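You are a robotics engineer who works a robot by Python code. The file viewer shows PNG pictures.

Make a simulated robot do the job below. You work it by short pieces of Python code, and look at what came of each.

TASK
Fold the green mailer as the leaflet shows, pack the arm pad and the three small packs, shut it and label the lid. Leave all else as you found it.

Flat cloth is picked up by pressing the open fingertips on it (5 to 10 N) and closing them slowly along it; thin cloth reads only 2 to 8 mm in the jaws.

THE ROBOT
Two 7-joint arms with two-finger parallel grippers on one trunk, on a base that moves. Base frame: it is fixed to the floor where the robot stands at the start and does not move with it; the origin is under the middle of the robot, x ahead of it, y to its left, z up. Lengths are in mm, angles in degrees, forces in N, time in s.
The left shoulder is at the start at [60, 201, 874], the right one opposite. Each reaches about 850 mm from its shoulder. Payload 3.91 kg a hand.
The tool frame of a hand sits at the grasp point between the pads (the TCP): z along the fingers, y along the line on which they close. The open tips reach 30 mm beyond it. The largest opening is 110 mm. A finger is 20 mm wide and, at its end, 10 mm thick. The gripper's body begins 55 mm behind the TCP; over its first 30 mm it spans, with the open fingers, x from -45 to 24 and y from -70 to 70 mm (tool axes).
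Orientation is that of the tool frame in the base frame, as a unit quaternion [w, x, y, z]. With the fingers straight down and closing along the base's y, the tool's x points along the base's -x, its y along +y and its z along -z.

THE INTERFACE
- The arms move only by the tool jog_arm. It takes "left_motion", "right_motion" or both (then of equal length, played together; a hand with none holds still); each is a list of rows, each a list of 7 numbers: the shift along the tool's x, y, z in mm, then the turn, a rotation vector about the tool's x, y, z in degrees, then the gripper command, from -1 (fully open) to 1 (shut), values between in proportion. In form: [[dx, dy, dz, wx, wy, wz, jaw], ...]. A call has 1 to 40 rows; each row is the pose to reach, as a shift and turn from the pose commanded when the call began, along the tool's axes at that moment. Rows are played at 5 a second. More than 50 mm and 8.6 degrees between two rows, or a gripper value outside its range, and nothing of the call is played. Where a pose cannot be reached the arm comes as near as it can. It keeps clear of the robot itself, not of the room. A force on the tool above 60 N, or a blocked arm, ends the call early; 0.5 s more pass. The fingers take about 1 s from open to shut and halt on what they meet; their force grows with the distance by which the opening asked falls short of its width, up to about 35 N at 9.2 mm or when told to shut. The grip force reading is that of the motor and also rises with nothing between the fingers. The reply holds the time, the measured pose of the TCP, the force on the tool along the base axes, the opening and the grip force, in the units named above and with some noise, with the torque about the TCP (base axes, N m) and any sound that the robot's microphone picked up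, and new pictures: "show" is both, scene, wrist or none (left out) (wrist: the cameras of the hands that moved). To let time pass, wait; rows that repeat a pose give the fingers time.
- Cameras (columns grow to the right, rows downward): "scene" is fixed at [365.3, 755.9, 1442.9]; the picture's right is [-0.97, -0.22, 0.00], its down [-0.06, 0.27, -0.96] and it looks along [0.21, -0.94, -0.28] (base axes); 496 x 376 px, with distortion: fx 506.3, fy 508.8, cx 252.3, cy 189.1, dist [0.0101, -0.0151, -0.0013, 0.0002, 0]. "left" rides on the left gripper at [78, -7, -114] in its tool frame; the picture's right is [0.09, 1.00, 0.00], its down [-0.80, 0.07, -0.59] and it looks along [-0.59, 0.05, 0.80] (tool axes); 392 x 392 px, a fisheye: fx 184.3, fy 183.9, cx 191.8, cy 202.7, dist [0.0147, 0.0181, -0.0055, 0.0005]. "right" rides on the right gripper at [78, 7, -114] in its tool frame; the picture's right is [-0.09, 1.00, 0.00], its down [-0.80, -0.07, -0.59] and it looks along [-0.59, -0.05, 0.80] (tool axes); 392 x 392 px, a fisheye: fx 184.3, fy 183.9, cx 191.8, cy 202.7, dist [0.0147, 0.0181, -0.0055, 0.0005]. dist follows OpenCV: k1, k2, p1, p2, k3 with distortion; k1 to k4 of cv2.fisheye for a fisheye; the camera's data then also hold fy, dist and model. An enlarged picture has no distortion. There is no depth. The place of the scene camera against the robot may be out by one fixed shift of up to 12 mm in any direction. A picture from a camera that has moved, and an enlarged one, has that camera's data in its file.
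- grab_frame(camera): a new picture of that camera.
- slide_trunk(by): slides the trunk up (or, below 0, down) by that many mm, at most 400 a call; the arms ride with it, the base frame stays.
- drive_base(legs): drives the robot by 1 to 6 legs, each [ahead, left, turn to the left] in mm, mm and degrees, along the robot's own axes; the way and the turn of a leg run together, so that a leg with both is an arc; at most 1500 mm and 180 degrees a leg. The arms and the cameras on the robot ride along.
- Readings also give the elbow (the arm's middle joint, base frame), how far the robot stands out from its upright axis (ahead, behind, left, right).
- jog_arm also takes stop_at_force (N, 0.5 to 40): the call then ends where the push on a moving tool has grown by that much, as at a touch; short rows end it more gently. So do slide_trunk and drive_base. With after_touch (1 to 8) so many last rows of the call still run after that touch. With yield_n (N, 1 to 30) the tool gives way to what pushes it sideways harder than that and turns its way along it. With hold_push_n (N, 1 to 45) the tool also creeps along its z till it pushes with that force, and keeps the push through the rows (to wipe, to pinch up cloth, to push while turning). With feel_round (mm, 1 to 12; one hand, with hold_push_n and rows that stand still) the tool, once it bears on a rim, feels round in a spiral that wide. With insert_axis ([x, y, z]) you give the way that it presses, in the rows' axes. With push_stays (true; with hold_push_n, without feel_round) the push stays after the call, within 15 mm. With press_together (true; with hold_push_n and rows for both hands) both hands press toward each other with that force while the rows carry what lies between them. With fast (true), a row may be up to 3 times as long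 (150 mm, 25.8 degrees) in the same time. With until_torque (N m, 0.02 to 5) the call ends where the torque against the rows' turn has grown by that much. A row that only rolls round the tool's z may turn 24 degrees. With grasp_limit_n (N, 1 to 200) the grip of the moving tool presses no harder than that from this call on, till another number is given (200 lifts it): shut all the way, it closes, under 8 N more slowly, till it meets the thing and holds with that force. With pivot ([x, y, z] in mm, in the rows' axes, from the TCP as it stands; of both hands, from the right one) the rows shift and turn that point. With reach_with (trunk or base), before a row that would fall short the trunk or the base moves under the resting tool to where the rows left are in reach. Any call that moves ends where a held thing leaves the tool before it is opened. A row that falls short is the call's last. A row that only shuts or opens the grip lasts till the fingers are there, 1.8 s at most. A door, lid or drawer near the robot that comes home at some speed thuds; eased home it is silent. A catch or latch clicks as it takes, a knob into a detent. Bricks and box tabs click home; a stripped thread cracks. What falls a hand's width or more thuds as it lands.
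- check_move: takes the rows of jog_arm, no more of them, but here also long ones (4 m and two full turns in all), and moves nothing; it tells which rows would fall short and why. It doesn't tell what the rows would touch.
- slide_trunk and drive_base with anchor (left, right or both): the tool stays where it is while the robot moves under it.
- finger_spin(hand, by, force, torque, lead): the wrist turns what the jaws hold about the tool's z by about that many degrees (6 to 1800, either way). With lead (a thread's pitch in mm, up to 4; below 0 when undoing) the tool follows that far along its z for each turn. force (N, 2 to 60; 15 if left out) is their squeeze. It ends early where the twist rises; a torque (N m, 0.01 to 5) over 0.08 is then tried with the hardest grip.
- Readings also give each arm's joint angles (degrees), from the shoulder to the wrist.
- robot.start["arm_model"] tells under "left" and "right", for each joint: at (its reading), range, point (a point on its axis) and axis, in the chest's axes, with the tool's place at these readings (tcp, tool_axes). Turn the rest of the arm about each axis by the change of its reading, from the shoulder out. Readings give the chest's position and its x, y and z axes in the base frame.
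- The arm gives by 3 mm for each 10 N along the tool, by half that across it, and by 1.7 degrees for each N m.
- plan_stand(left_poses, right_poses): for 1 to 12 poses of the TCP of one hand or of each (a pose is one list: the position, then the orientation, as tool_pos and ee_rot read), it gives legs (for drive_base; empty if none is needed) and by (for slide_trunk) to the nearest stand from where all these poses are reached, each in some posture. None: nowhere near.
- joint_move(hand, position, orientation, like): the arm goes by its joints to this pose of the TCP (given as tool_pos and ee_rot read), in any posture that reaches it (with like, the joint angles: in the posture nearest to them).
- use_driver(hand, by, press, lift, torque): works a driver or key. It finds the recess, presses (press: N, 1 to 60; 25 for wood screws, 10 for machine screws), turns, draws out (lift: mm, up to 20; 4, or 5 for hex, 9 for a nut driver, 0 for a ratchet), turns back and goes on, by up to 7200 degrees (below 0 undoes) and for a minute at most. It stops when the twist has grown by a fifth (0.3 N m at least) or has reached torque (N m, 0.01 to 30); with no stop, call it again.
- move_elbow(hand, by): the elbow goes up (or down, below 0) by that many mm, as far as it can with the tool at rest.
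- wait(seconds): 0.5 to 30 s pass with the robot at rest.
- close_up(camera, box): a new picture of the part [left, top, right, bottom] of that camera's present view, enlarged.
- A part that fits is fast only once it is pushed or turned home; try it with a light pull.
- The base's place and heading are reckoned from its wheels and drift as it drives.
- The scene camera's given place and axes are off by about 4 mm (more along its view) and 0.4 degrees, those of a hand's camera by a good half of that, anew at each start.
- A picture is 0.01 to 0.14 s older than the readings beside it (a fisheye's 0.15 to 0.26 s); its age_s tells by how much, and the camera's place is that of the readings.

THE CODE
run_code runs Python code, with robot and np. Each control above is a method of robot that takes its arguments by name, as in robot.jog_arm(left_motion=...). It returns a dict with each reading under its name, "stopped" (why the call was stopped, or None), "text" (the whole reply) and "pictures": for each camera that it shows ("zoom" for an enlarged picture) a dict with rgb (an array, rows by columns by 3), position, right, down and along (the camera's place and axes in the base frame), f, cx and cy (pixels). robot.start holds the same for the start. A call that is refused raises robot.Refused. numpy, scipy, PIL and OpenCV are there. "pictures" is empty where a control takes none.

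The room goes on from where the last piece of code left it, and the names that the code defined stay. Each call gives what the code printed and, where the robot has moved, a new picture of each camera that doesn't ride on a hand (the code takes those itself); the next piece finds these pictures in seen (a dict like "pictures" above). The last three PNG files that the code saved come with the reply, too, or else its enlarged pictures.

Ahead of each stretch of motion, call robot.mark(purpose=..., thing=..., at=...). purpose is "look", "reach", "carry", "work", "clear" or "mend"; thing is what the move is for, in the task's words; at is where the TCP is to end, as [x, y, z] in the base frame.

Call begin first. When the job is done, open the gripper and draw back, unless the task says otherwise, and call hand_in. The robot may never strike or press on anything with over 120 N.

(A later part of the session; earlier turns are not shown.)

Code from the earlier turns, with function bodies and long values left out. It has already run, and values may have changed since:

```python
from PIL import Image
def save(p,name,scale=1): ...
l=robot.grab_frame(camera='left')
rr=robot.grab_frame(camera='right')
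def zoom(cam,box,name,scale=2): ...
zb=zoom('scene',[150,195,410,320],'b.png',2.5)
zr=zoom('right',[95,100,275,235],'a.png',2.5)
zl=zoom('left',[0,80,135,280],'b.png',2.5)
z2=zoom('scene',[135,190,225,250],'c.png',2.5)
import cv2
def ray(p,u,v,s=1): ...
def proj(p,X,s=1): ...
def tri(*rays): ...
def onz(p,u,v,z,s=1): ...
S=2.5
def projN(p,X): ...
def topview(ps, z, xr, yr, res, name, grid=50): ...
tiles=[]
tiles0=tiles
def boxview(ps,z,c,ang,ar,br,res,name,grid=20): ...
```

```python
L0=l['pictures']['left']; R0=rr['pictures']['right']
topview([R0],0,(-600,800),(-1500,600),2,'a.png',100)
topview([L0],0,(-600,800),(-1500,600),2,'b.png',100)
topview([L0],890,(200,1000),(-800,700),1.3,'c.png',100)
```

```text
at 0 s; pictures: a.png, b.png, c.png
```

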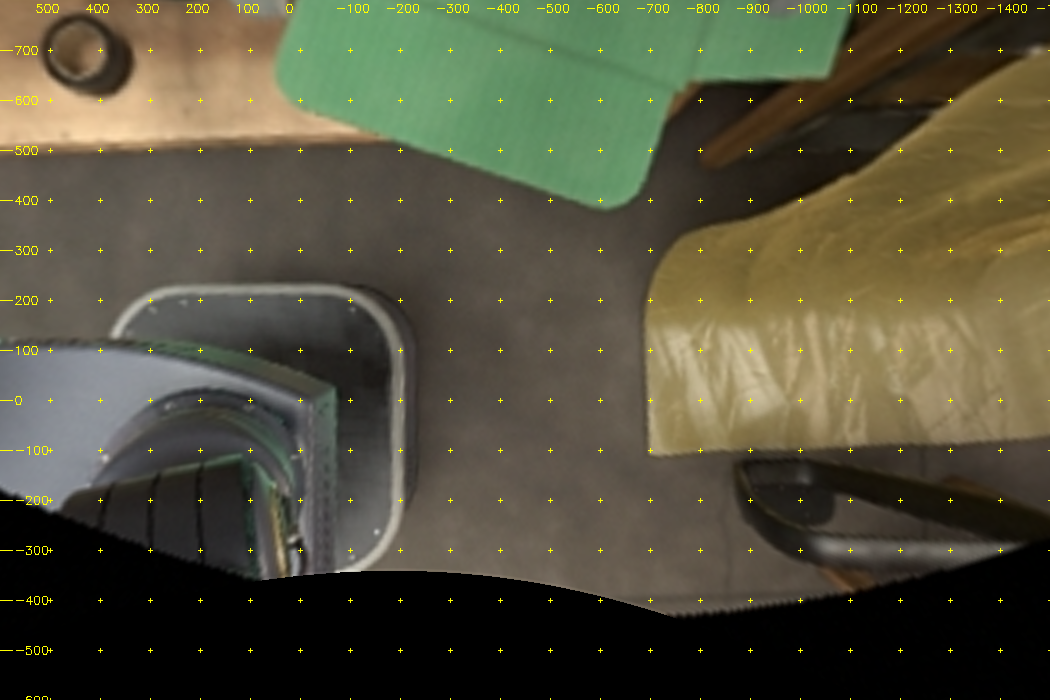

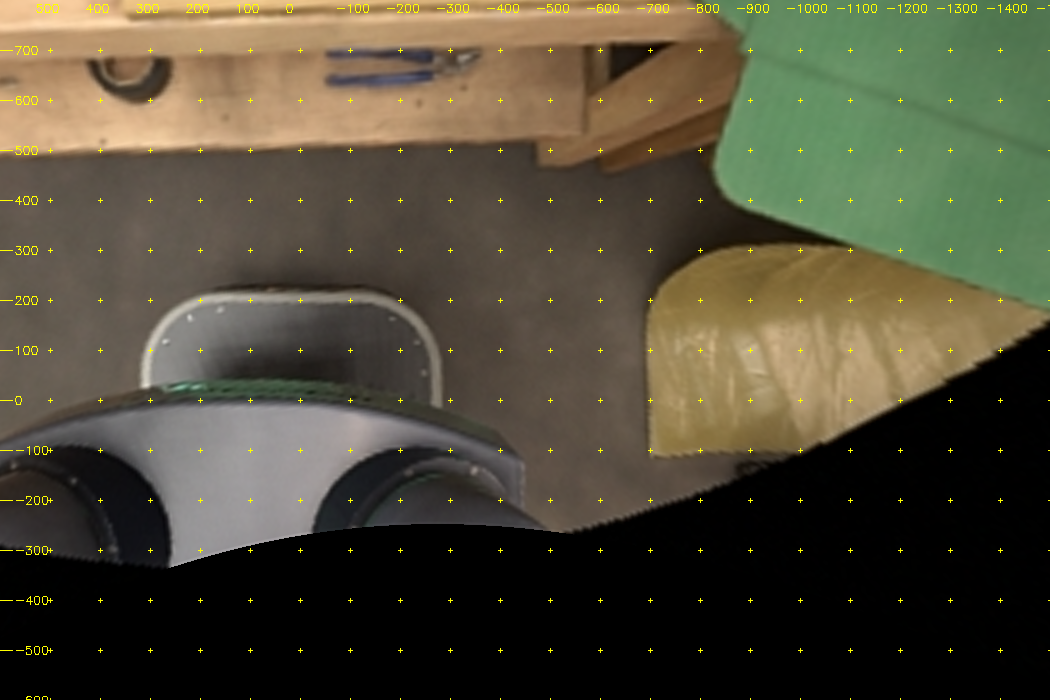

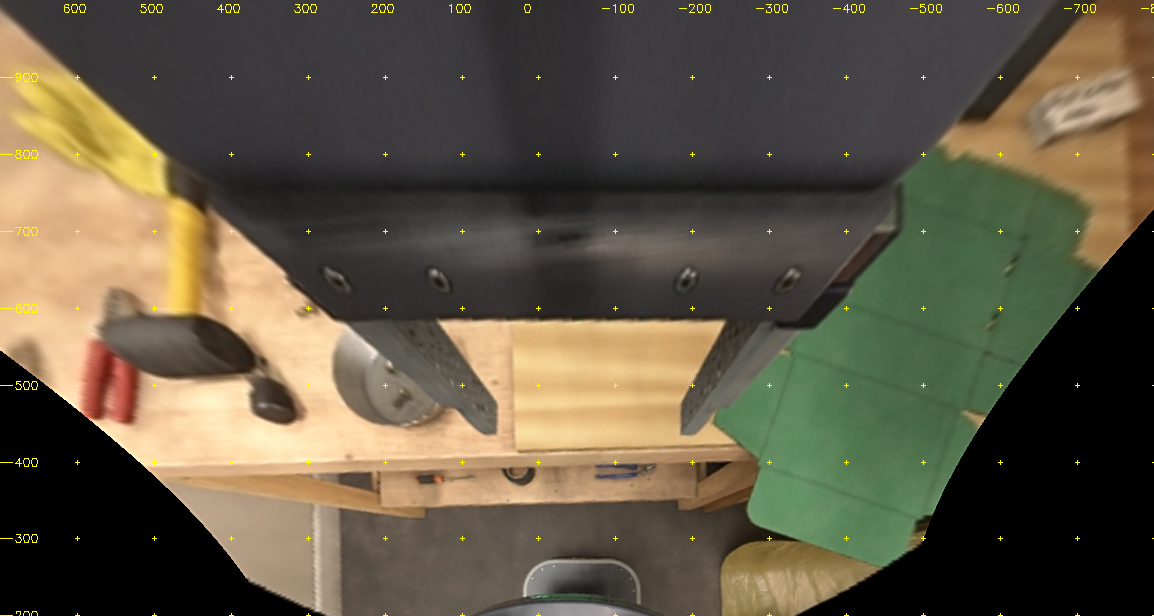

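```python
z=zoom('scene',[310,200,496,376],'a.png',2.5)
z=zoom('scene',[325,225,395,295],'b.png',2.5)
z=zoom('right',[0,20,200,220],'c.png',2.5)
```

```text
at 0 s; pictures: a.png, b.png, c.png
```

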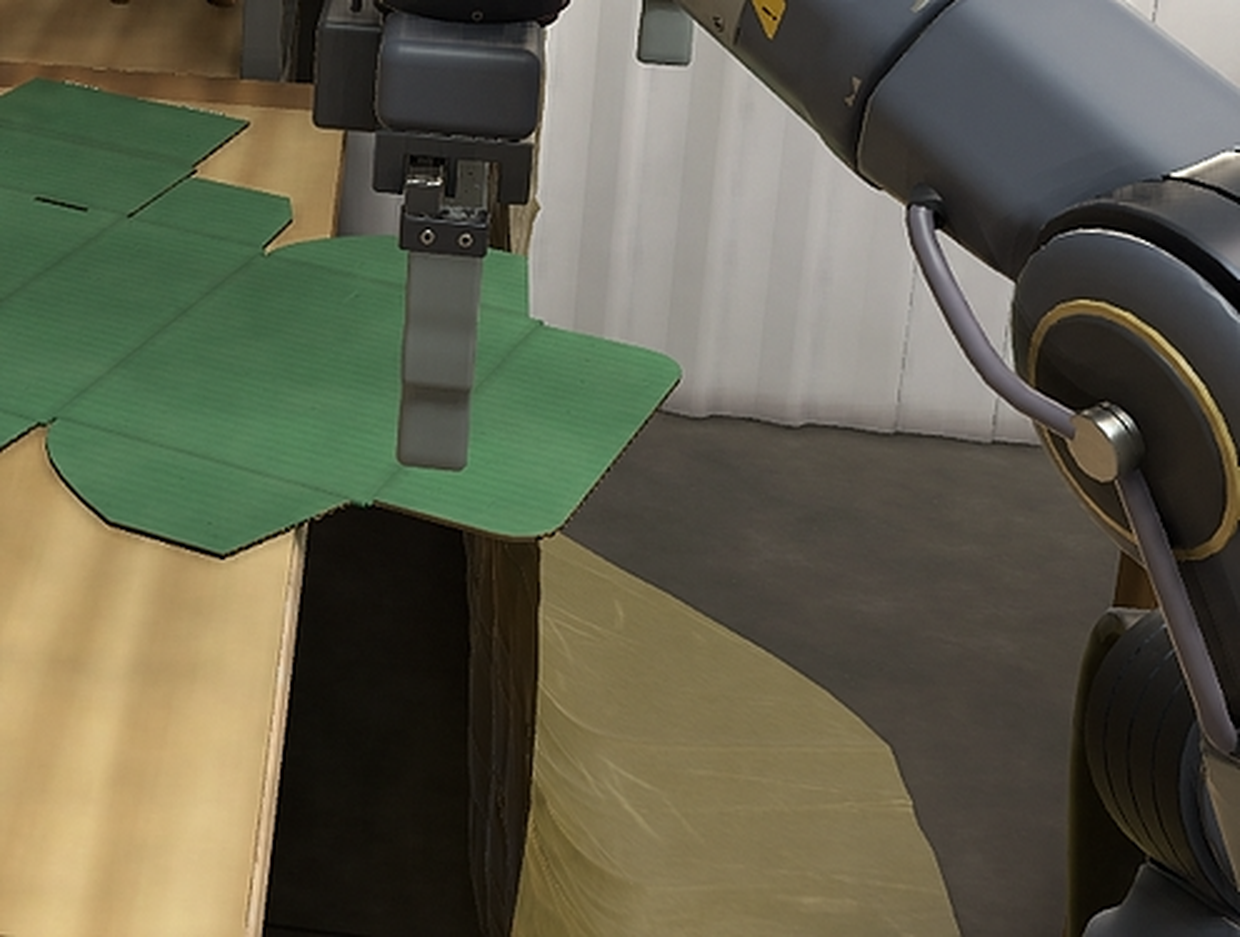

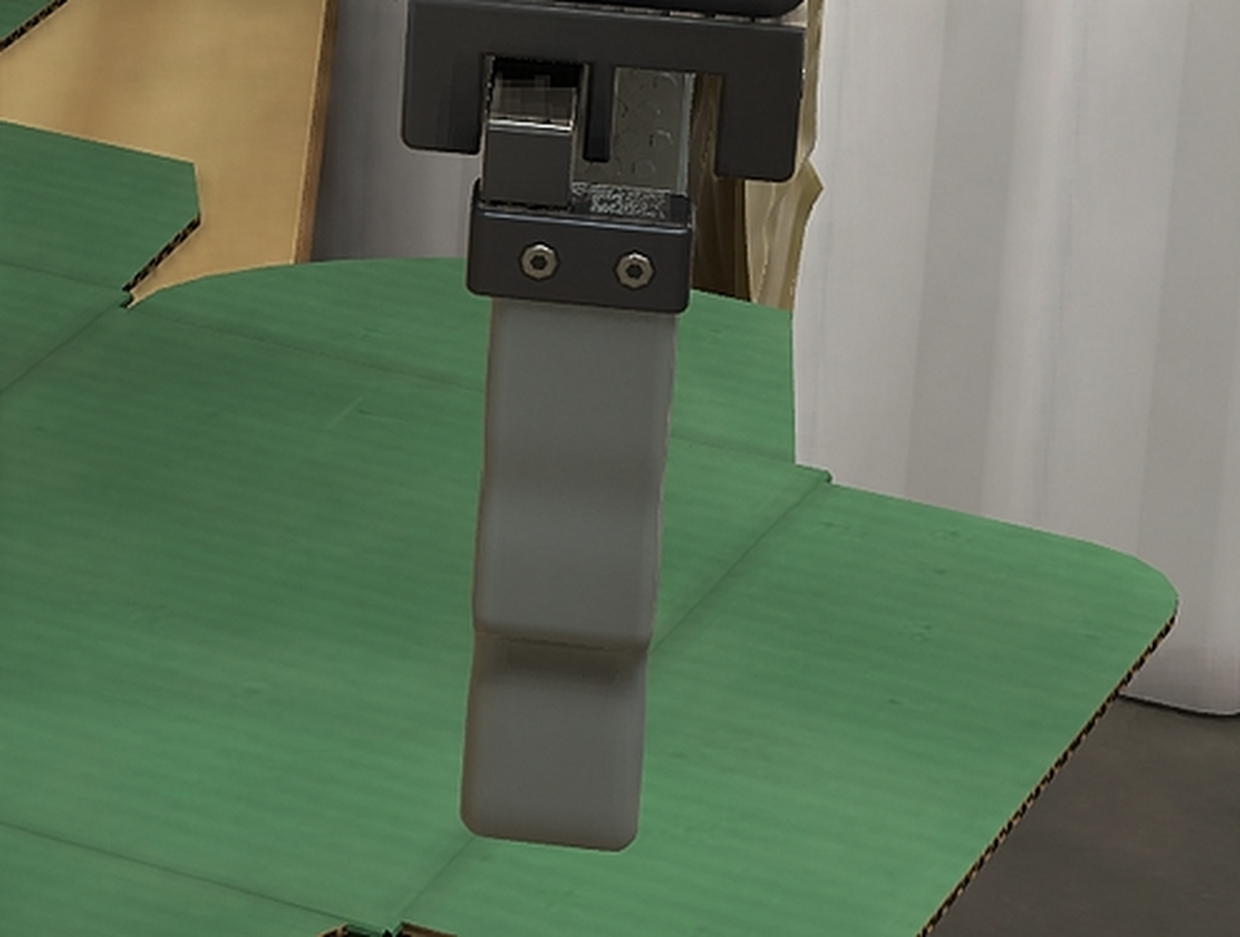

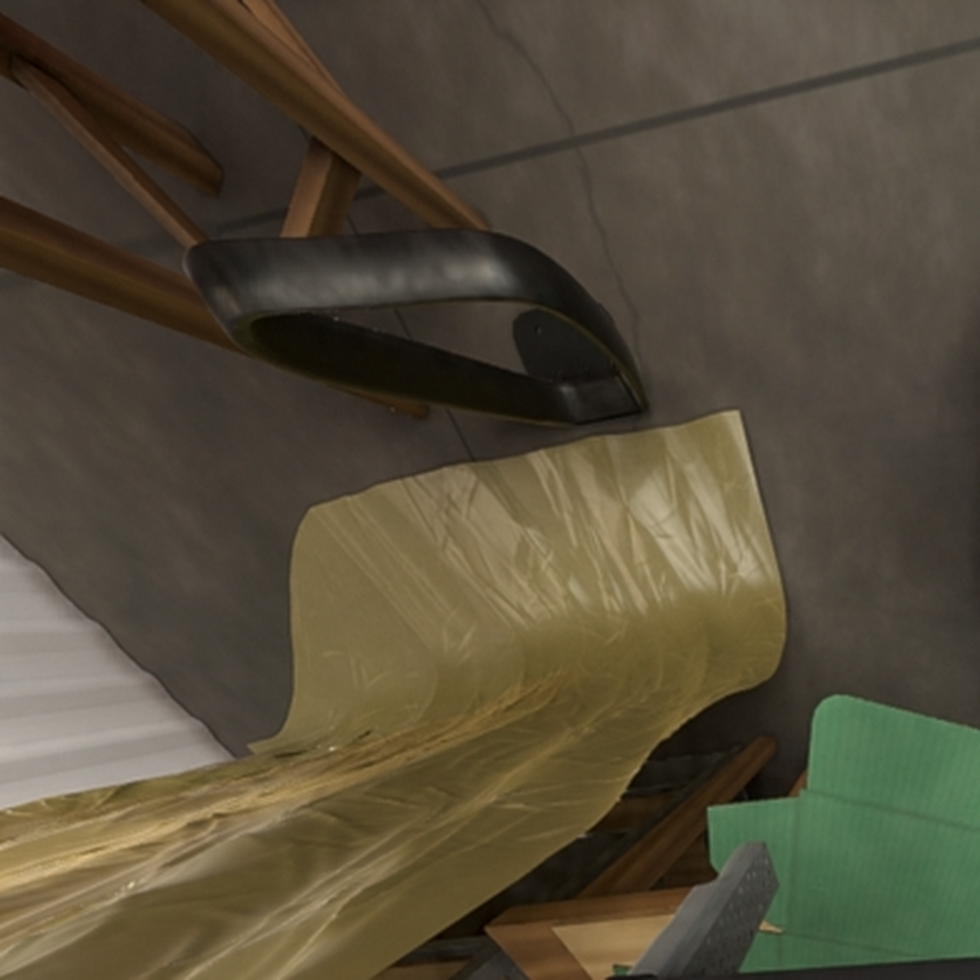

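```python
za=zoom('left',[20,270,130,380],'a.png',2.5)
zs=zoom('scene',[0,130,200,280],'b.png',2.5)
zc=zoom('right',[0,190,110,340],'c.png',2.5)
```

```text
at 0 s; pictures: a.png, b.png, c.png
```

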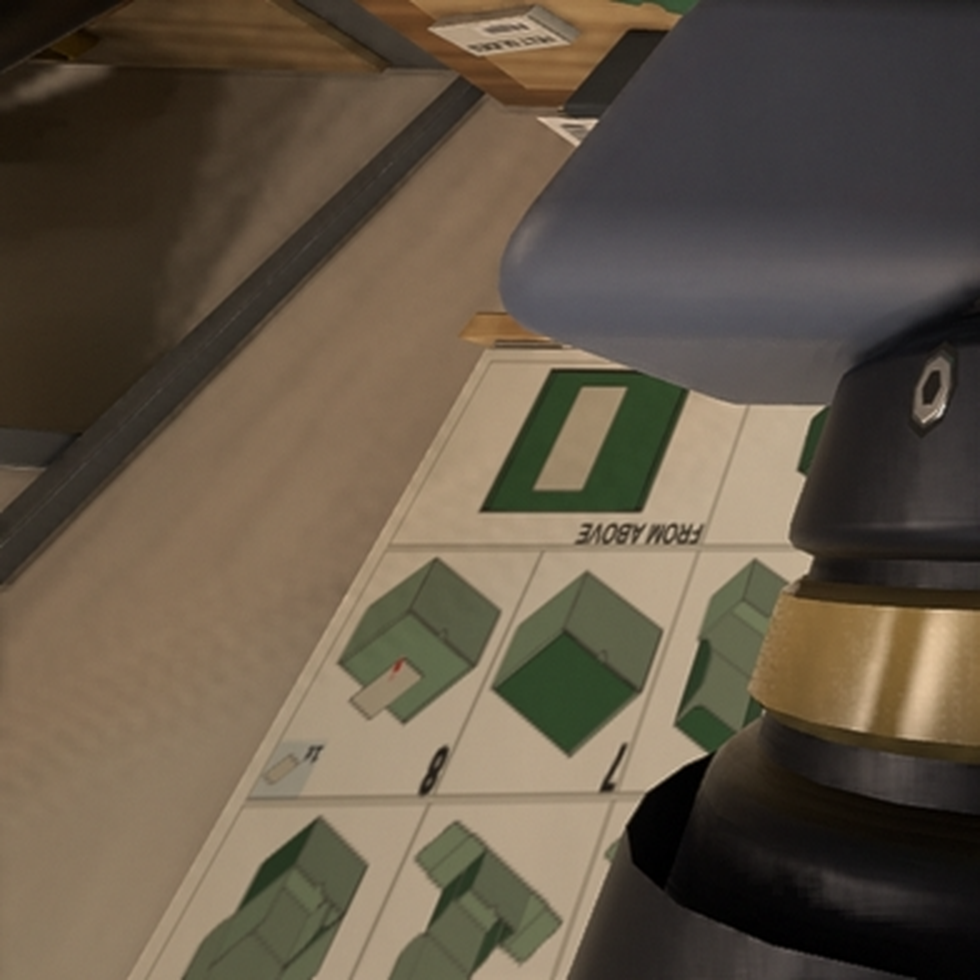

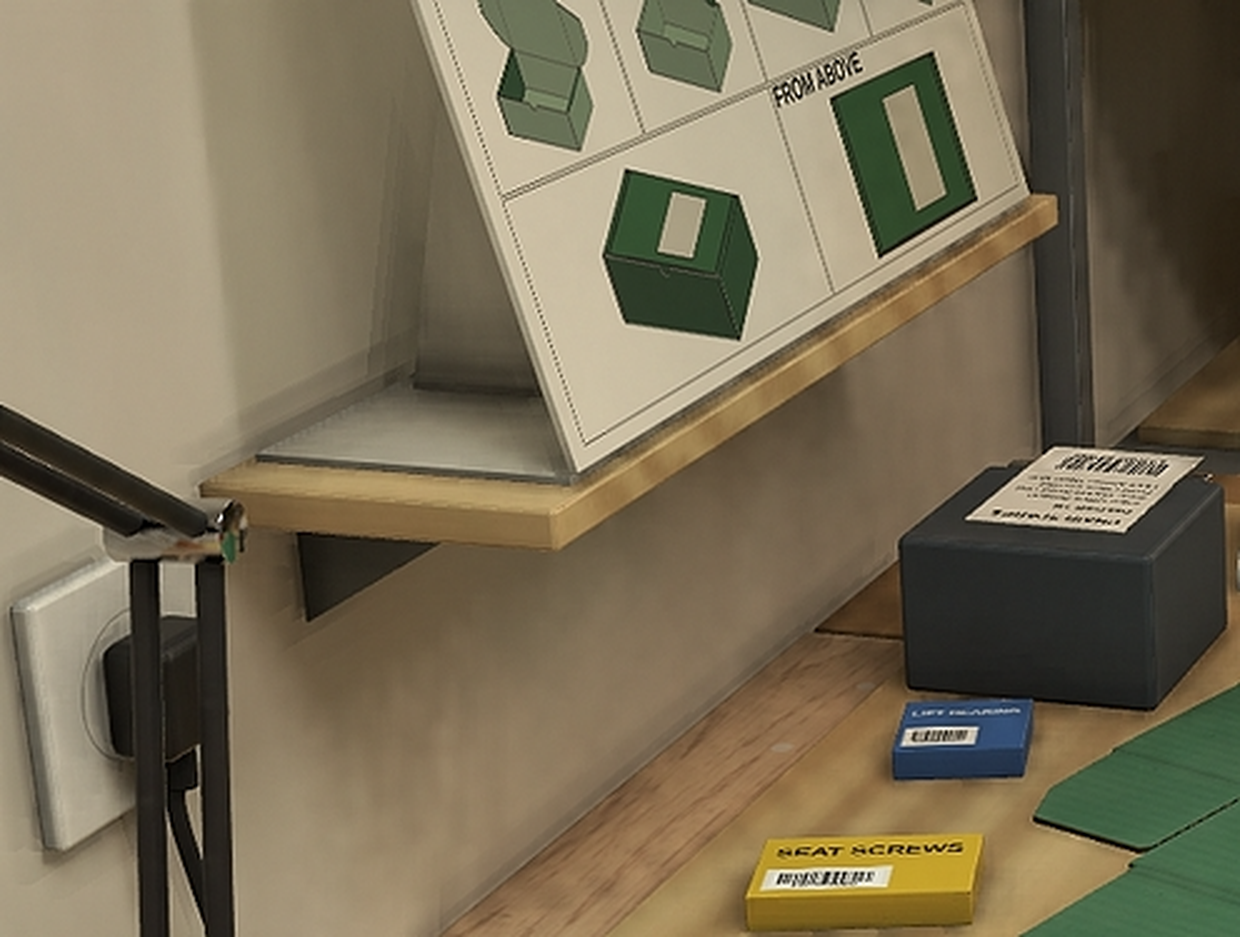

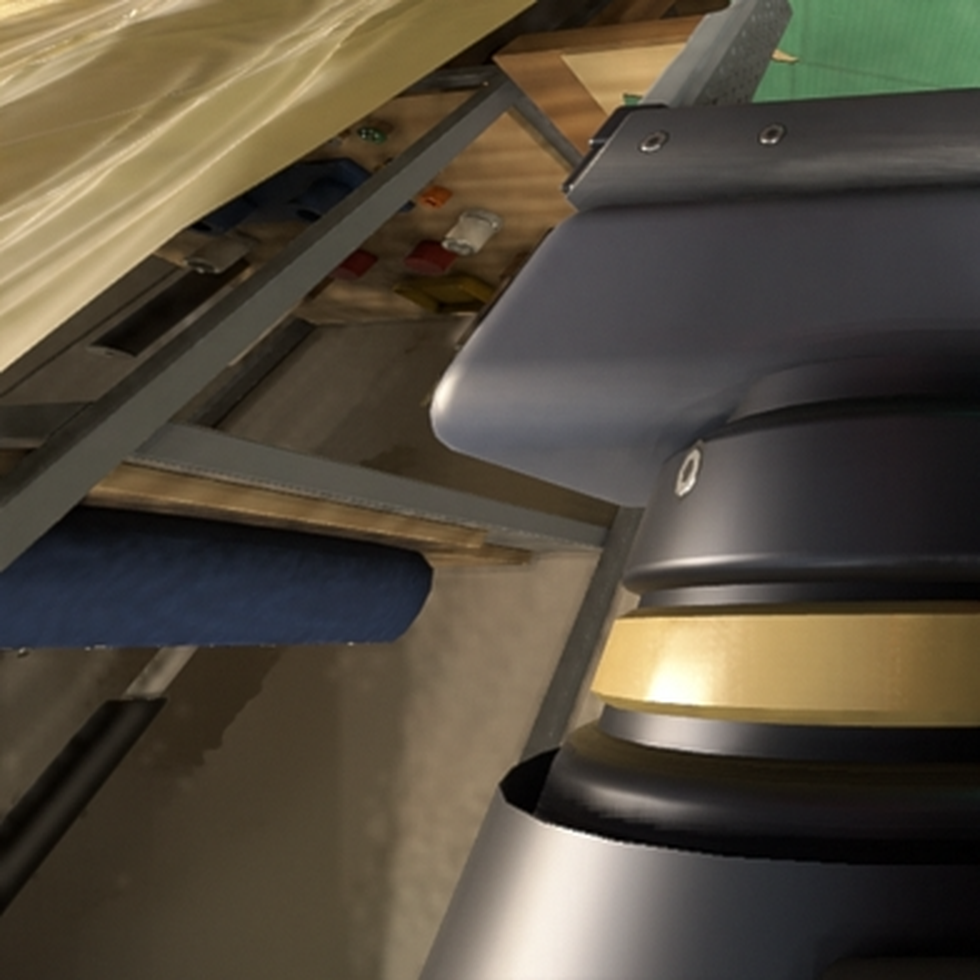

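```python
print('ledge far top',tri(ray(za,460,340,S),ray(zs,1057,196,S)))
print('leaflet corner',tri(ray(za,484,350,S),ray(zs,1030,192,S)))
print('label corner',tri(ray(za,538,117,S),ray(z2,813,238,S)))
print('white pack top corner',tri(ray(za,431,29,S),ray(z2,1116,323,S)))
print('white pack top corner',tri(ray(za,479,55,S),ray(z2,907,325,S)))
X,_=tri(ray(za,460,340,S),ray(zs,1057,196,S))
print('ledge near', onz(zs,552,510,X[2],S), onz(zs,200,485,X[2],S))
print('table corner',tri(ray(zc,493,57,S),ray(zb,900,272,S)), 'board corner',onz(zc,560,54,896,S))
print('rack post',onz(zc,505,85,896,S))
# sheet edge
for u,v in [(782,670),(690,715),(640,780),(585,835),(500,900),(400,975)]:
    o,d=ray(z,u,v,S); print([ (o+d*(x-o[0])/d[0]).round() for x in (330,370)])
print(onz(zs,815,632,885,S),onz(zs,440,930,885,S))
```

```text
ledge far top (array([ 913. , -574.1, 1106.3]), array([4.4, 4.4]))
leaflet corner (array([ 919.2, -557. , 1111.1]), array([5., 5.]))
label corner (array([ 855.5, -603.2,  973.6]), array([4.6, 4.6]))
white pack top corner (array([ 828.6, -735.8,  912.9]), array([4.3, 4.3]))
white pack top corner (array([ 877. , -726. ,  911.6]), array([4.8, 4.8]))
ledge near [ 911.8 -127.7 1106.3] [1041.6 -124.6 1106.3]
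table corner (array([ 439.8, -841.3,  887.4]), array([2.3, 2.3])) board corner [ 433.9 -761.4  896. ]
rack post [ 466.2 -839.6  896. ]
[array([ 330., -764., -110.]), array([ 370., -895., -574.])]
[array([ 330., -769.,  464.]), array([ 370., -902.,  200.])]
[array([ 330., -668.,  809.]), array([ 370., -765.,  665.])]
[array([ 330., -640.,  937.]), array([ 370., -729.,  837.])]
[array([ 330., -635., 1023.]), array([ 370., -722.,  952.])]
[array([ 330., -632., 1084.]), array([ 370., -718., 1035.])]
[1048. -570.  885.] [1046.7 -238.2  885. ]
at 0 s; pictures: none, as the robot has not moved
```

```python
lib=r'''
from scipy.spatial.transform import Rotation as Rot, Slerp
ST=dict(robot.start) if 'ST' not in globals() else ST
def q2R(q): return Rot.from_quat([q[1],q[2],q[3],q[0]]).as_matrix()
def R2q(R):
    q=Rot.from_matrix(R).as_quat(); return [float(q[3]),float(q[0]),float(q[1]),float(q[2])]
def rot(ax,deg):
    ax=np.array(ax,float); return Rot.from_rotvec(ax/np.linalg.norm(ax)*np.radians(deg)).as_matrix()
X_,Y_,Z_=np.eye(3)
def Rd(yaw): return rot(Z_,yaw)@np.diag([-1.,1,-1])
def jaw(w): return float(np.clip(1-2*w/110,-1,1))
JW={'left':110.,'right':110.} if 'JW' not in globals() else JW
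CMD={} if 'CMD' not in globals() else CMD
def upd(r):
    for k,v in r.items():
        if k not in('pictures',): ST[k]=v
    return r
def pose(h): return np.array(ST[h+'_tool_pos'],float),q2R(ST[h+'_ee_rot'])
def cpose(h): return CMD[h] if h in CMD else pose(h)
def status(r=None):
    if r is not None:
        t=[l for l in r['text'].split('\n') if any(k in l.lower() for k in ('sound','click','heard','stop','short','thud','mean','micro'))]
        print('t',ST['time'],'stopped:',r['stopped'],t)
    for h in('left','right'):
        p,R=pose(h)
        print(h[0],p,'z',np.round(R[:,2],3).tolist(),'F',ST[h+'_force'],'T',ST[h+'_torque'],'w',ST[h+'_width'],ST[h+'_finger_force'],'q',np.round(ST[h+'_joint angles']).tolist(),'el',np.round(ST[h+'_elbow']).tolist())
def torows(h,P):
    p0,R0=cpose(h)
    return [[float(x) for x in np.r_[R0.T@(p-p0),np.degrees(Rot.from_matrix(R0.T@R).as_rotvec()),jaw(w)]] for p,R,w in P]
def dense(h,W,smooth=0):
    # W: list of (p,R,w), None keeps; returns fine polyline
    p,R=cpose(h); w=JW[h]; out=[(p,R,w)]
    for (p1,R1,w1) in W:
        p1=p if p1 is None else np.array(p1,float); R1=R if R1 is None else R1; w1=w if w1 is None else w1
        rv=Rot.from_matrix(R.T@R1).as_rotvec()
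        n=int(max(np.linalg.norm(p1-p)/2,np.degrees(np.linalg.norm(rv))/0.4,abs(w1-w)/2,1))+1
        for s in np.arange(1,n+1)/n: out.append((p+(p1-p)*s,R@Rot.from_rotvec(rv*s).as_matrix(),w+(w1-w)*s))
        p,R,w=p1,R1,w1
    if smooth:
        k=int(smooth/2); Ps=np.array([o[0] for o in out]); N=len(out); o2=[]
        for i in range(N):
            m=min(k,i,N-1-i); o2.append((Ps[i-m:i+m+1].mean(0),out[i][1],out[i][2]))
        out=o2
    return out
def cost(D,step,ang):
    c=[0]
    for a,b in zip(D[:-1],D[1:]):
        c.append(c[-1]+max(np.linalg.norm(b[0]-a[0])/step,np.degrees(Rot.from_matrix(a[1].T@b[1]).magnitude())/ang,abs(b[2]-a[2])/28,1e-6))
    return np.array(c)
def sample(D,c,n,ease):
    if ease and n>=4:
        v=np.ones(n); v[0]=0.55; v[-1]=0.4
        if n>=6: v[-2]=0.75
        s=np.cumsum(v)/v.sum()
    else: s=np.arange(1,n+1)/n
    out=[]
    for x in s*c[-1]:
        i=int(np.clip(np.searchsorted(c,x),1,len(c)-1)); f=np.clip((x-c[i-1])/(c[i]-c[i-1]),0,1); a,b=D[i-1],D[i]
        out.append((a[0]+(b[0]-a[0])*f,a[1]@Rot.from_rotvec(Rot.from_matrix(a[1].T@b[1]).as_rotvec()*f).as_matrix(),a[2]+(b[2]-a[2])*f))
    return out
def plan(left=None,right=None,step=40,ang=7.5,smooth=0,ease=True,n=None):
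    D={h:dense(h,W,smooth) for h,W in(('left',left),('right',right)) if W is not None}
    C={h:cost(D[h],step,ang) for h in D}
    if n is None:
        m=max(c[-1] for c in C.values()); n=int(np.ceil(m-1e-6)); n=max(n,1)
        if ease and n>=3: n=int(np.ceil(m+1.3))
    return {h:sample(D[h],C[h],n,ease) for h in D}
def play(P,quiet=False,**kw):
    n=max(len(v) for v in P.values()); r=None
    for i in range(0,n,40):
        part={h:v[i:i+40] for h,v in P.items()}
        r=upd(robot.jog_arm(**{h+'_motion':torows(h,v) for h,v in part.items()},**kw))
        for h,v in part.items():
            JW[h]=v[-1][2]
            odd=r['stopped'] or any(k in kw for k in('hold_push_n','yield_n')) or np.linalg.norm(pose(h)[0]-v[-1][0])>12
            if odd:
                p,R=pose(h); F=np.array(ST[h+'_force']); Fl=R.T@F
                CMD[h]=(p-R@(Fl*np.array([.15,.15,.3]))*(np.linalg.norm(F)>2),R)
            else: CMD[h]=(v[-1][0],v[-1][1])
        if r['stopped']: break
    if not quiet: status(r)
    return r
def go(left=None,right=None,step=40,ang=7.5,smooth=0,ease=True,n=None,**kw):
    return play(plan(left,right,step,ang,smooth,ease,n),**kw)
def chk(P):
    r=robot.check_move(**{h+'_motion':torows(h,v[:40]) for h,v in P.items()}); print(r['text']); return r
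AM=robot.start['arm_model']
def fk(h,q,chest=None):
    m=AM[h]; R=np.eye(3); t=np.zeros(3); pts=[]; axs=[]
    for j in range(7):
        p=R@np.array(m['point'][j])+t; a=R@np.array(m['axis'][j]); pts.append(p); axs.append(a)
        Q=rot(a,q[j]-m['at'][j]); R=Q@R; t=Q@(t-p)+p
    cp,cR=chest if chest is not None else (np.array(ST['chest position']),np.array(ST['chest axes']).T)
    return cR@(R@np.array(m['tcp'])+t)+cp, cR@R@np.array(m['tool_axes']).T, np.array(pts)@cR.T+cp, np.array(axs)@cR.T
def ik(h,p,R,q0,chest=None,it=60):
    q=np.array(q0,float); lo,hi=np.array(AM[h]['range']).T
    for _ in range(it):
        tp,tR,pts,axs=fk(h,q,chest)
        e=np.r_[p-tp,200*Rot.from_matrix(R@tR.T).as_rotvec()]
        if np.linalg.norm(e)<0.3: break
        J=np.vstack([np.cross(axs,tp-pts).T,200*axs.T])
        wgt=np.clip(np.minimum(q-lo,hi-q)/15,0.15,1)
        Jw=J*wgt; dq=np.degrees(wgt*(Jw.T@np.linalg.solve(Jw@Jw.T+100*np.eye(6),e)))
        dq*=min(1,10/np.abs(dq).max()); q=np.clip(q+dq,lo+1,hi-1)
    return q,np.linalg.norm(e),pts
def chest_at(x,y,hd,z): return np.array([x,y,z],float),rot(Z_,hd)
class Frame:
    def __init__(s,c,ang,z): s.c=np.array([c[0],c[1],z],float); s.ang=ang; s.R=rot(Z_,ang); s.a=s.R[:,0]; s.b=s.R[:,1]
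    def __call__(s,a,b,z=0): return s.c+s.R@np.array([a,b,z],float)
    def inv(s,p): return s.R.T@(np.array(p)-s.c)
def tcp_for(tip,R,y=0,x=0): return np.array(tip,float)-R@np.array([x,y,30.])
'''
exec(lib)
for h in ('left','right'):
    p,R,pts,_=fk(h,ST[h+'_joint angles']); print(p,pose(h)[0],pts[3])
B=Frame((652,-491),-19.5,896)
ch=chest_at(115,-255,-5,874+150)
for h,tg,R in (('left',B(-30,60,30),Rd(-19.5)),('right',B(104,-75,30),Rd(70.5)),('right',B(-15,-75,75),Rd(70.5)),('right',B(104,-75,110),Rd(70.5))):
    q,e,pts=ik(h,tg,R,ST[h+'_joint angles'],ch,200); print(h,tg,q,round(e,1),'elbow',pts[3])
print(robot.plan_stand(left_poses=[list(B(-30,60,30))+R2q(Rd(-19.5))],right_poses=[list(B(104,-75,30))+R2q(Rd(70.5))]))
```

```text
[ 369.7  -72.7 1081.3] [ 370.8  -72.7 1079.8] [ 184.4  157.6 1186.2]
[ 292.2 -392.  1112.6] [ 292.7 -393.7 1111. ] [  17.3 -322.7 1187.5]
left [ 643.7 -424.4  926. ] [-33.2  67.8   5.4  49.1 -21.8  76.6  28.9] 0.0 elbow [ 442.  -197.6 1203.3]
right [ 725.  -596.4  926. ] [ -1.6  55.2 -15.3  47.8  -7.6  75.6 -80.7] 0.2 elbow [ 427.4 -542.6 1208.7]
right [ 612.8 -556.7  971. ] [-11.9  32.8 -18.3  82.1 -11.2  65.7 -74.5] 0.0 elbow [ 329.2 -537.  1304.6]
right [ 725.  -596.4 1006. ] [ -3.1  52.6 -14.7  38.5  -8.3  87.9 -81. ] 0.1 elbow [ 418.4 -539.4 1222.6]
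{'stopped': None, 'text': 'legs: [[150.0, -375.0, 0.0]]\nby: 100.0', 'legs': [[150.0, -375.0, 0.0]], 'by': 100.0, 'pictures': {}}
at 0 s; pictures: scene
```

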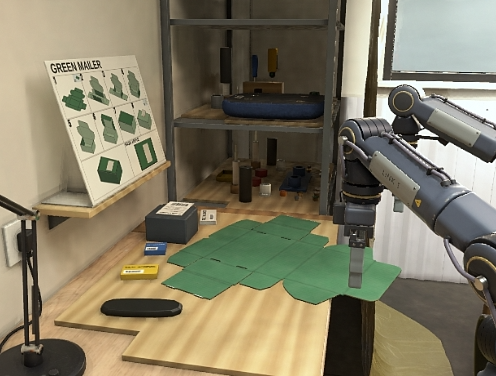

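```python
D=np.array([114,-253,0.])
tl=B(-30,60,110); tr=B(112,-78,110)
robot.mark(purpose='reach',thing='green mailer',at=[float(x) for x in tr])
r=upd(robot.slide_trunk(by=150)); CMD.clear(); status(r)
P=plan(left=[(tl-D,Rd(-19.5),100)],right=[(tr-D,Rd(70.5),100)])
r=chk(P)
```

```text
t 2.4 stopped: None []
l [ 370.9  -73.5 1229.8] z [-0.002, 0.002, -1.0] F [0.0, 0.0, -0.6] T [0.0, 0.01, -0.01] w 109.7 0.1 q [-50.0, 35.0, 5.0, 52.0, -15.0, 109.0, 51.0] el [182.0, 158.0, 1336.0]
r [ 294.2 -393.3 1261.2] z [-0.002, 0.002, -1.0] F [-0.6, -0.3, 0.2] T [-0.06, 0.0, -0.02] w 110.1 0.0 q [-8.0, -7.0, -12.0, 69.0, -24.0, 115.0, -14.0] el [21.0, -322.0, 1337.0]
every row is in reach
at 2 s; pictures: scene
```

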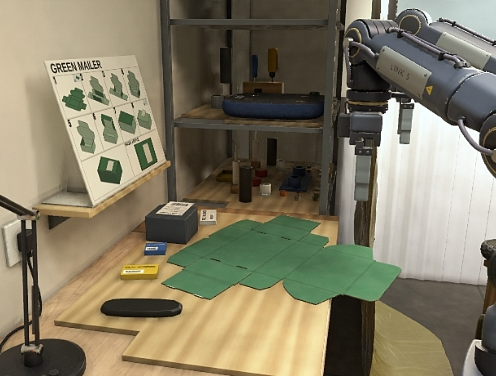

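```python
r=play(P)
if not r['stopped']:
    r=upd(robot.drive_base(legs=[[114,-253,0]])); CMD.clear(); status(r); print(r['text'])
def cams(l='l.png',r='r.png',s=2.3):
    global PL,PR
    PL=robot.grab_frame(camera='left')['pictures']['left']; PR=robot.grab_frame(camera='right')['pictures']['right']
    if l: save(PL,l,s)
    if r: save(PR,r,s)
cams()
```

```text
t 6.2 stopped: None []
l [ 527.7 -171.7 1008. ] z [0.004, -0.003, -1.0] F [0.0, -0.5, -0.4] T [-0.01, 0.0, -0.02] w 100.0 0.1 q [-40.0, 70.0, 5.0, 32.0, -20.0, 92.0, 25.0] el [302.0, 49.0, 1202.0]
r [ 615.7 -348.1 1007. ] z [-0.002, -0.004, -1.0] F [0.4, -0.1, -0.6] T [0.01, -0.02, -0.01] w 100.0 0.0 q [4.0, 47.0, -7.0, 44.0, -15.0, 86.0, -79.0] el [304.0, -296.0, 1236.0]
t 8.2 stopped: None []
l [ 642.1 -421.2 1010. ] z [0.001, -0.004, -1.0] F [0.1, 0.5, 0.0] T [-0.02, -0.01, -0.01] w 100.0 0.0 q [-40.0, 70.0, 5.0, 32.0, -20.0, 92.0, 25.0] el [417.0, -204.0, 1202.0]
r [ 728.2 -596.6 1007.7] z [0.006, -0.001, -1.0] F [0.0, 1.3, 0.0] T [-0.01, 0.03, 0.02] w 100.0 0.0 q [4.0, 46.0, -7.0, 45.0, -15.0, 85.0, -79.0] el [415.0, -552.0, 1236.0]
time: 8.2
left_tool_pos: [642.1, -421.2, 1010.0]
left_ee_rot: [0.001, 0.169, 0.986, -0.002]
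left_force: [0.1, 0.5, 0.0]
left_torque: [-0.02, -0.01, -0.01]
left_width: 100.0
left_finger_force: 0.0
left_joint angles: [-40.2, 69.8, 5.3, 32.1, -19.6, 92.0, 24.9]
left_elbow: [417.4, -204.3, 1201.5]
right_tool_pos: [728.2, -596.6, 1007.7]
right_ee_rot: [0.002, -0.577, 0.816, -0.002]
right_force: [0.0, 1.3, 0.0]
right_torque: [-0.01, 0.03, 0.02]
right_width: 100.0
right_finger_force: 0.0
right_joint angles: [4.5, 46.0, -6.8, 45.2, -15.0, 85.4, -78.9]
right_elbow: [415.3, -551.9, 1235.9]
trunk travel left (down, up): [-468.0, 122.0]
robot x, y, heading: [112.6, -249.1, -0.2]
stands out: [679.0, 287.0, 298.0, 444.0]
chest position: [114.5, -250.1, 1023.5]
chest axes: [[1.0, -0.0006, -0.0024], [0.0006, 1.0, 0.0008], [0.0024, -0.0008, 1.0]]
at 8 s; pictures: scene, l.png, r.png
```

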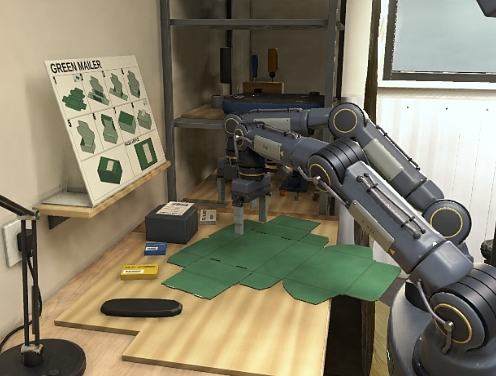

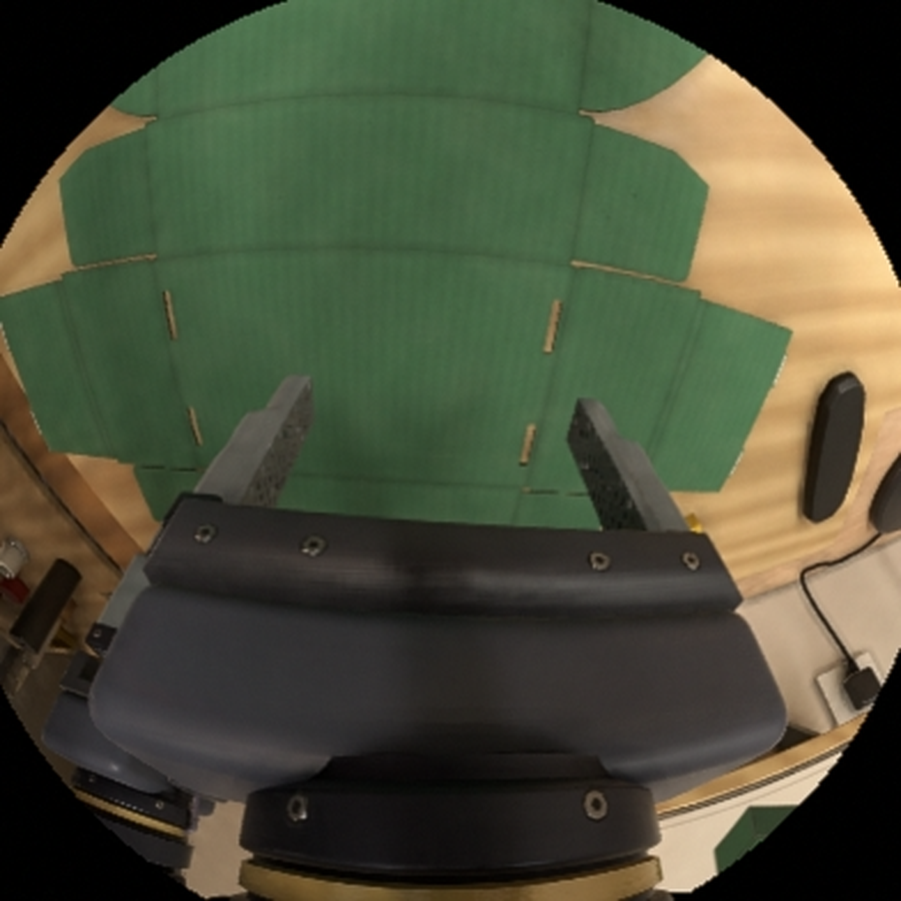

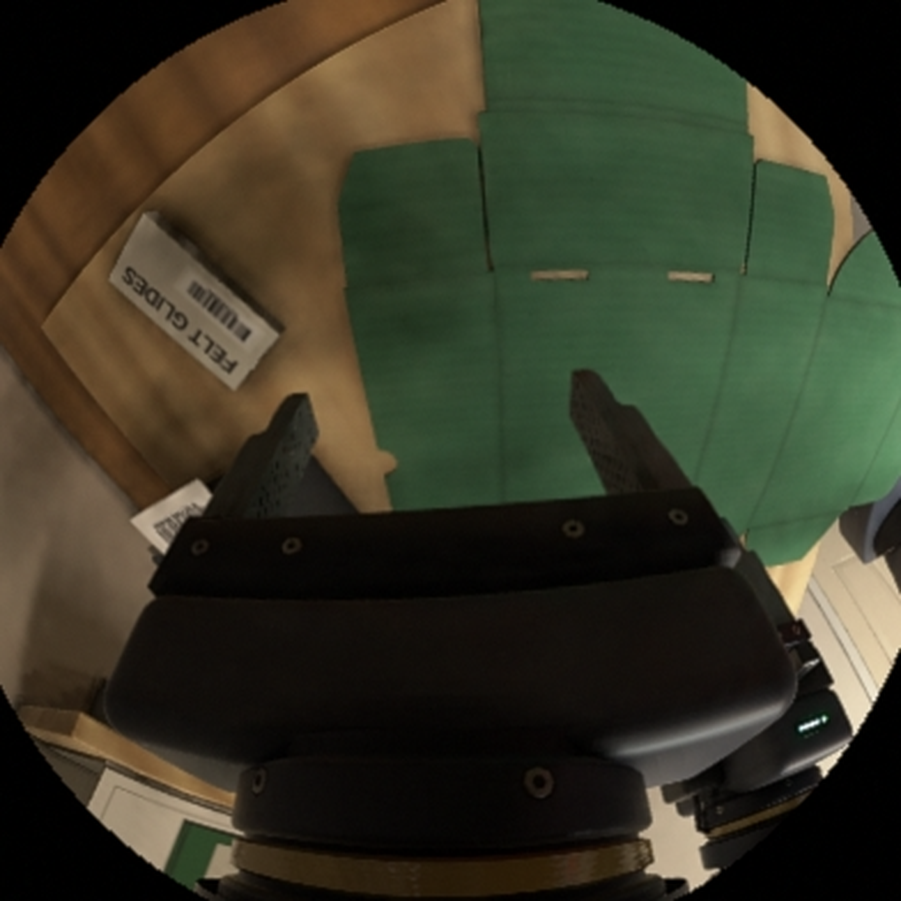

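```python
zl=zoom('left',[60,80,300,240],'a.png',2.5); zr=zoom('right',[110,60,340,240],'a.png',2.5)
_=boxview([PL,zl],898,(652,-491),-19.5,(-180,180),(-220,300),0.4,'a.png',20)
_=boxview([PR,zr],898,(652,-491),-19.5,(-120,240),(-300,60),0.35,'b.png',20)
zf=zoom('right',[100,150,170,220],'c.png',2.5)
```

```text
at 8 s; pictures: a.png, b.png, c.png
```

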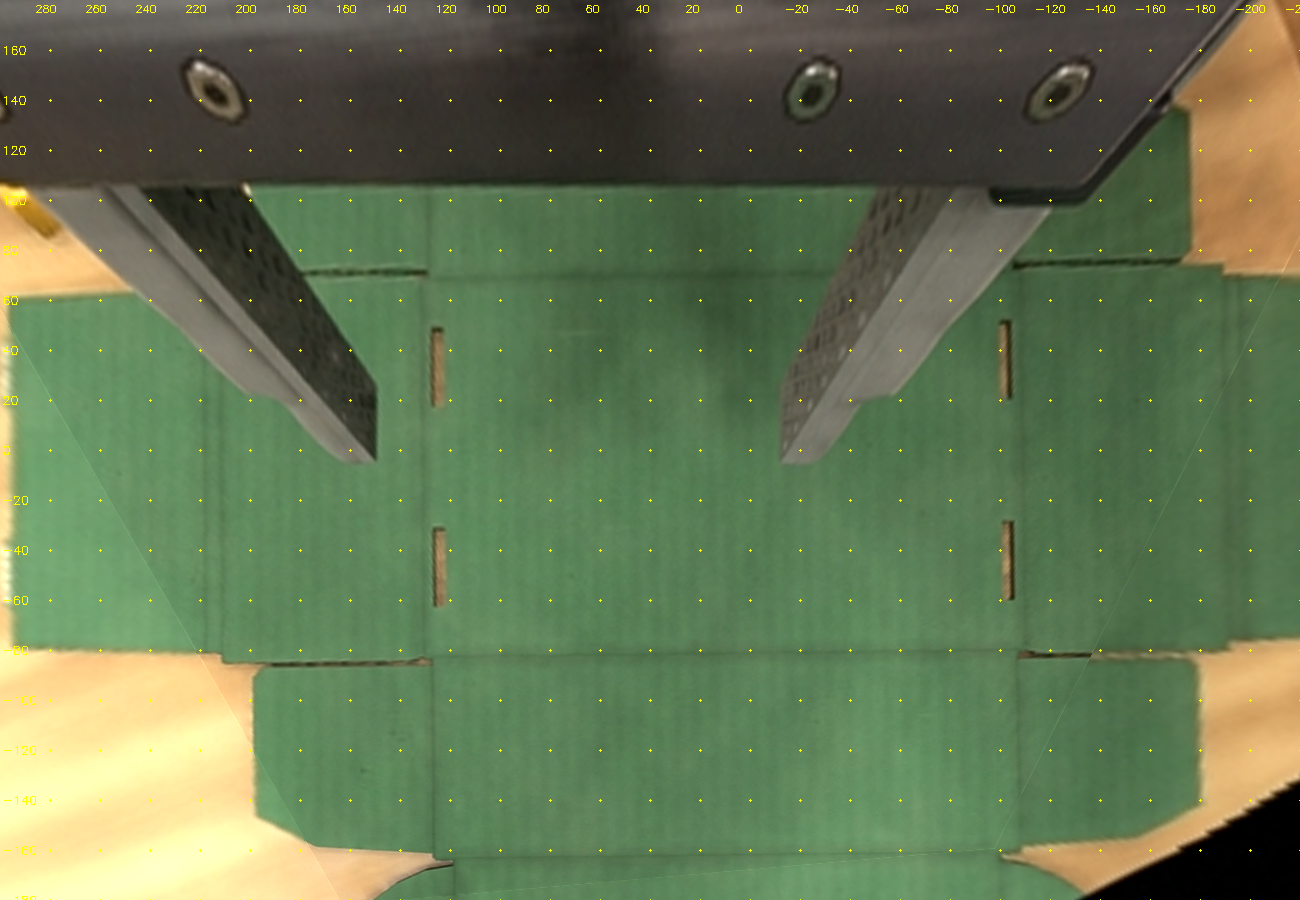

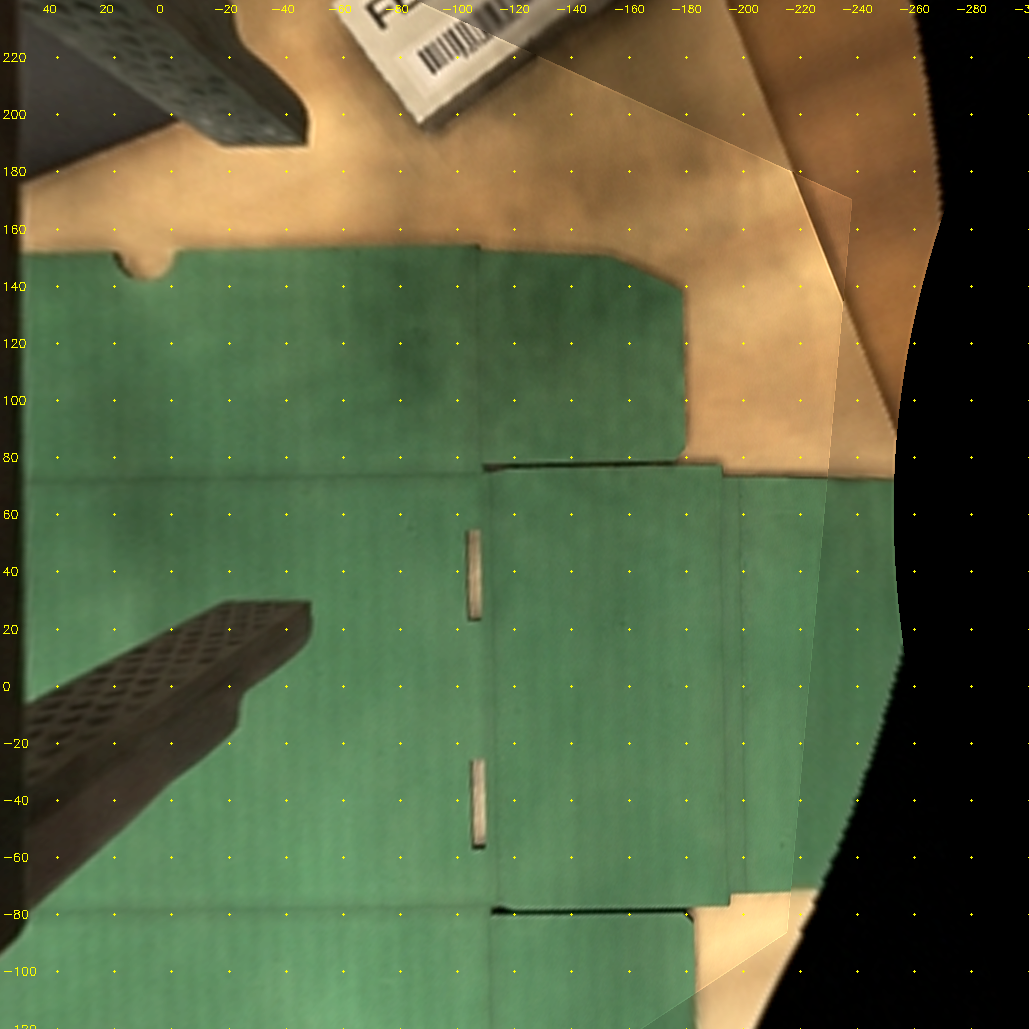

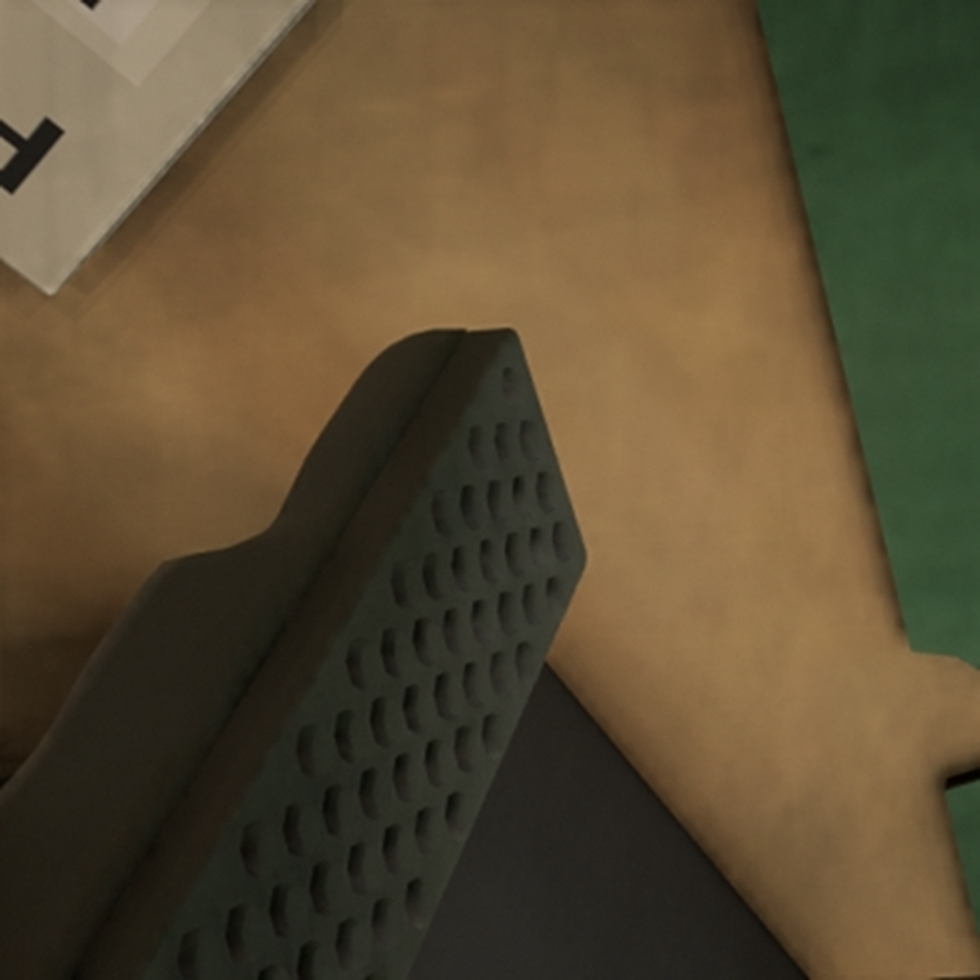

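```python
B=Frame(B(-4,9)[:2],-18.9,896)
RL=Rd(B.ang); RR=rot(B.b,2.5)@Rd(B.ang+90)
robot.mark(purpose='reach',thing='green mailer base and front wall',at=[float(x) for x in B(-32,58,30)])
tipR=B(156.5+5,-78,7)
go(left=[(B(-32,58,36),RL,76)],right=[(tcp_for(tipR,RR,y=-50),RR,100)],step=30)
r=go(left=[(B(-32,58,24),None,None)],step=1.5,ease=False,stop_at_force=3)
print(r['text'])
```

```text
t 9.5 stopped: None []
l [ 639.3 -416.2  930.2] z [-0.003, 0.007, -1.0] F [0.7, 0.1, -1.4] T [0.0, 0.01, -0.01] w 76.0 0.1 q [-38.0, 71.0, 4.0, 44.0, -20.0, 79.0, 27.0] el [424.0, -196.0, 1198.0]
r [ 732.1 -592.5  934.1] z [-0.044, 0.013, -0.999] F [0.3, -0.7, -0.1] T [-0.01, -0.02, -0.01] w 100.0 0.1 q [7.0, 52.0, -6.0, 48.0, -15.0, 80.0, -79.0] el [437.0, -556.0, 1212.0]
t 11.2 stopped: stopped in row 6 (left hand): the force on the tool changed by as much as was asked; the commanded pose now lies on the row's line, as far along as the tool got ["stopped in row 6 (left hand): the force on the tool changed by as much as was asked; the commanded pose now lies on the row's line, as far along as the tool got"]
l [ 640.  -416.2  925.5] z [-0.003, 0.005, -1.0] F [0.9, -0.4, -0.7] T [0.0, -0.03, 0.02] w 76.0 0.2 q [-38.0, 71.0, 4.0, 45.0, -20.0, 78.0, 27.0] el [425.0, -194.0, 1198.0]
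r [ 732.2 -592.6  934.6] z [-0.044, 0.013, -0.999] F [0.3, 0.0, -1.0] T [0.0, 0.0, 0.04] w 100.0 0.1 q [7.0, 52.0, -6.0, 48.0, -15.0, 80.0, -79.0] el [437.0, -556.0, 1212.0]
time: 11.2
left_tool_pos: [640.0, -416.2, 925.5]
left_ee_rot: [-0.002, 0.165, 0.986, 0.002]
left_force: [0.9, -0.4, -0.7]
left_torque: [0.0, -0.03, 0.02]
left_width: 76.0
left_finger_force: 0.2
left_joint angles: [-37.8, 70.9, 4.4, 44.7, -19.9, 78.5, 27.1]
left_elbow: [425.3, -194.2, 1197.9]
right_tool_pos: [732.2, -592.6, 934.6]
right_ee_rot: [-0.014, -0.58, 0.814, 0.018]
right_force: [0.3, 0.0, -1.0]
right_torque: [0.0, 0.0, 0.04]
right_width: 100.0
right_finger_force: 0.1
right_joint angles: [6.7, 51.6, -6.5, 47.9, -14.7, 79.6, -78.8]
right_elbow: [436.8, -555.6, 1211.8]
left joints allow a turn about the tool's z of: [210.0, -160.0]
trunk travel left (down, up): [-468.0, 122.0]
robot x, y, heading: [112.6, -249.0, -0.2]
stands out: [687.0, 287.0, 297.0, 442.0]
chest position: [114.8, -250.5, 1023.4]
chest axes: [[1.0, -0.0006, -0.0027], [0.0006, 1.0, 0.0013], [0.0027, -0.0013, 1.0]]
stopped in row 6 (left hand): the force on the tool changed by as much as was asked; the commanded pose now lies on the row's line, as far along as the tool got
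at 11 s; pictures: scene
```

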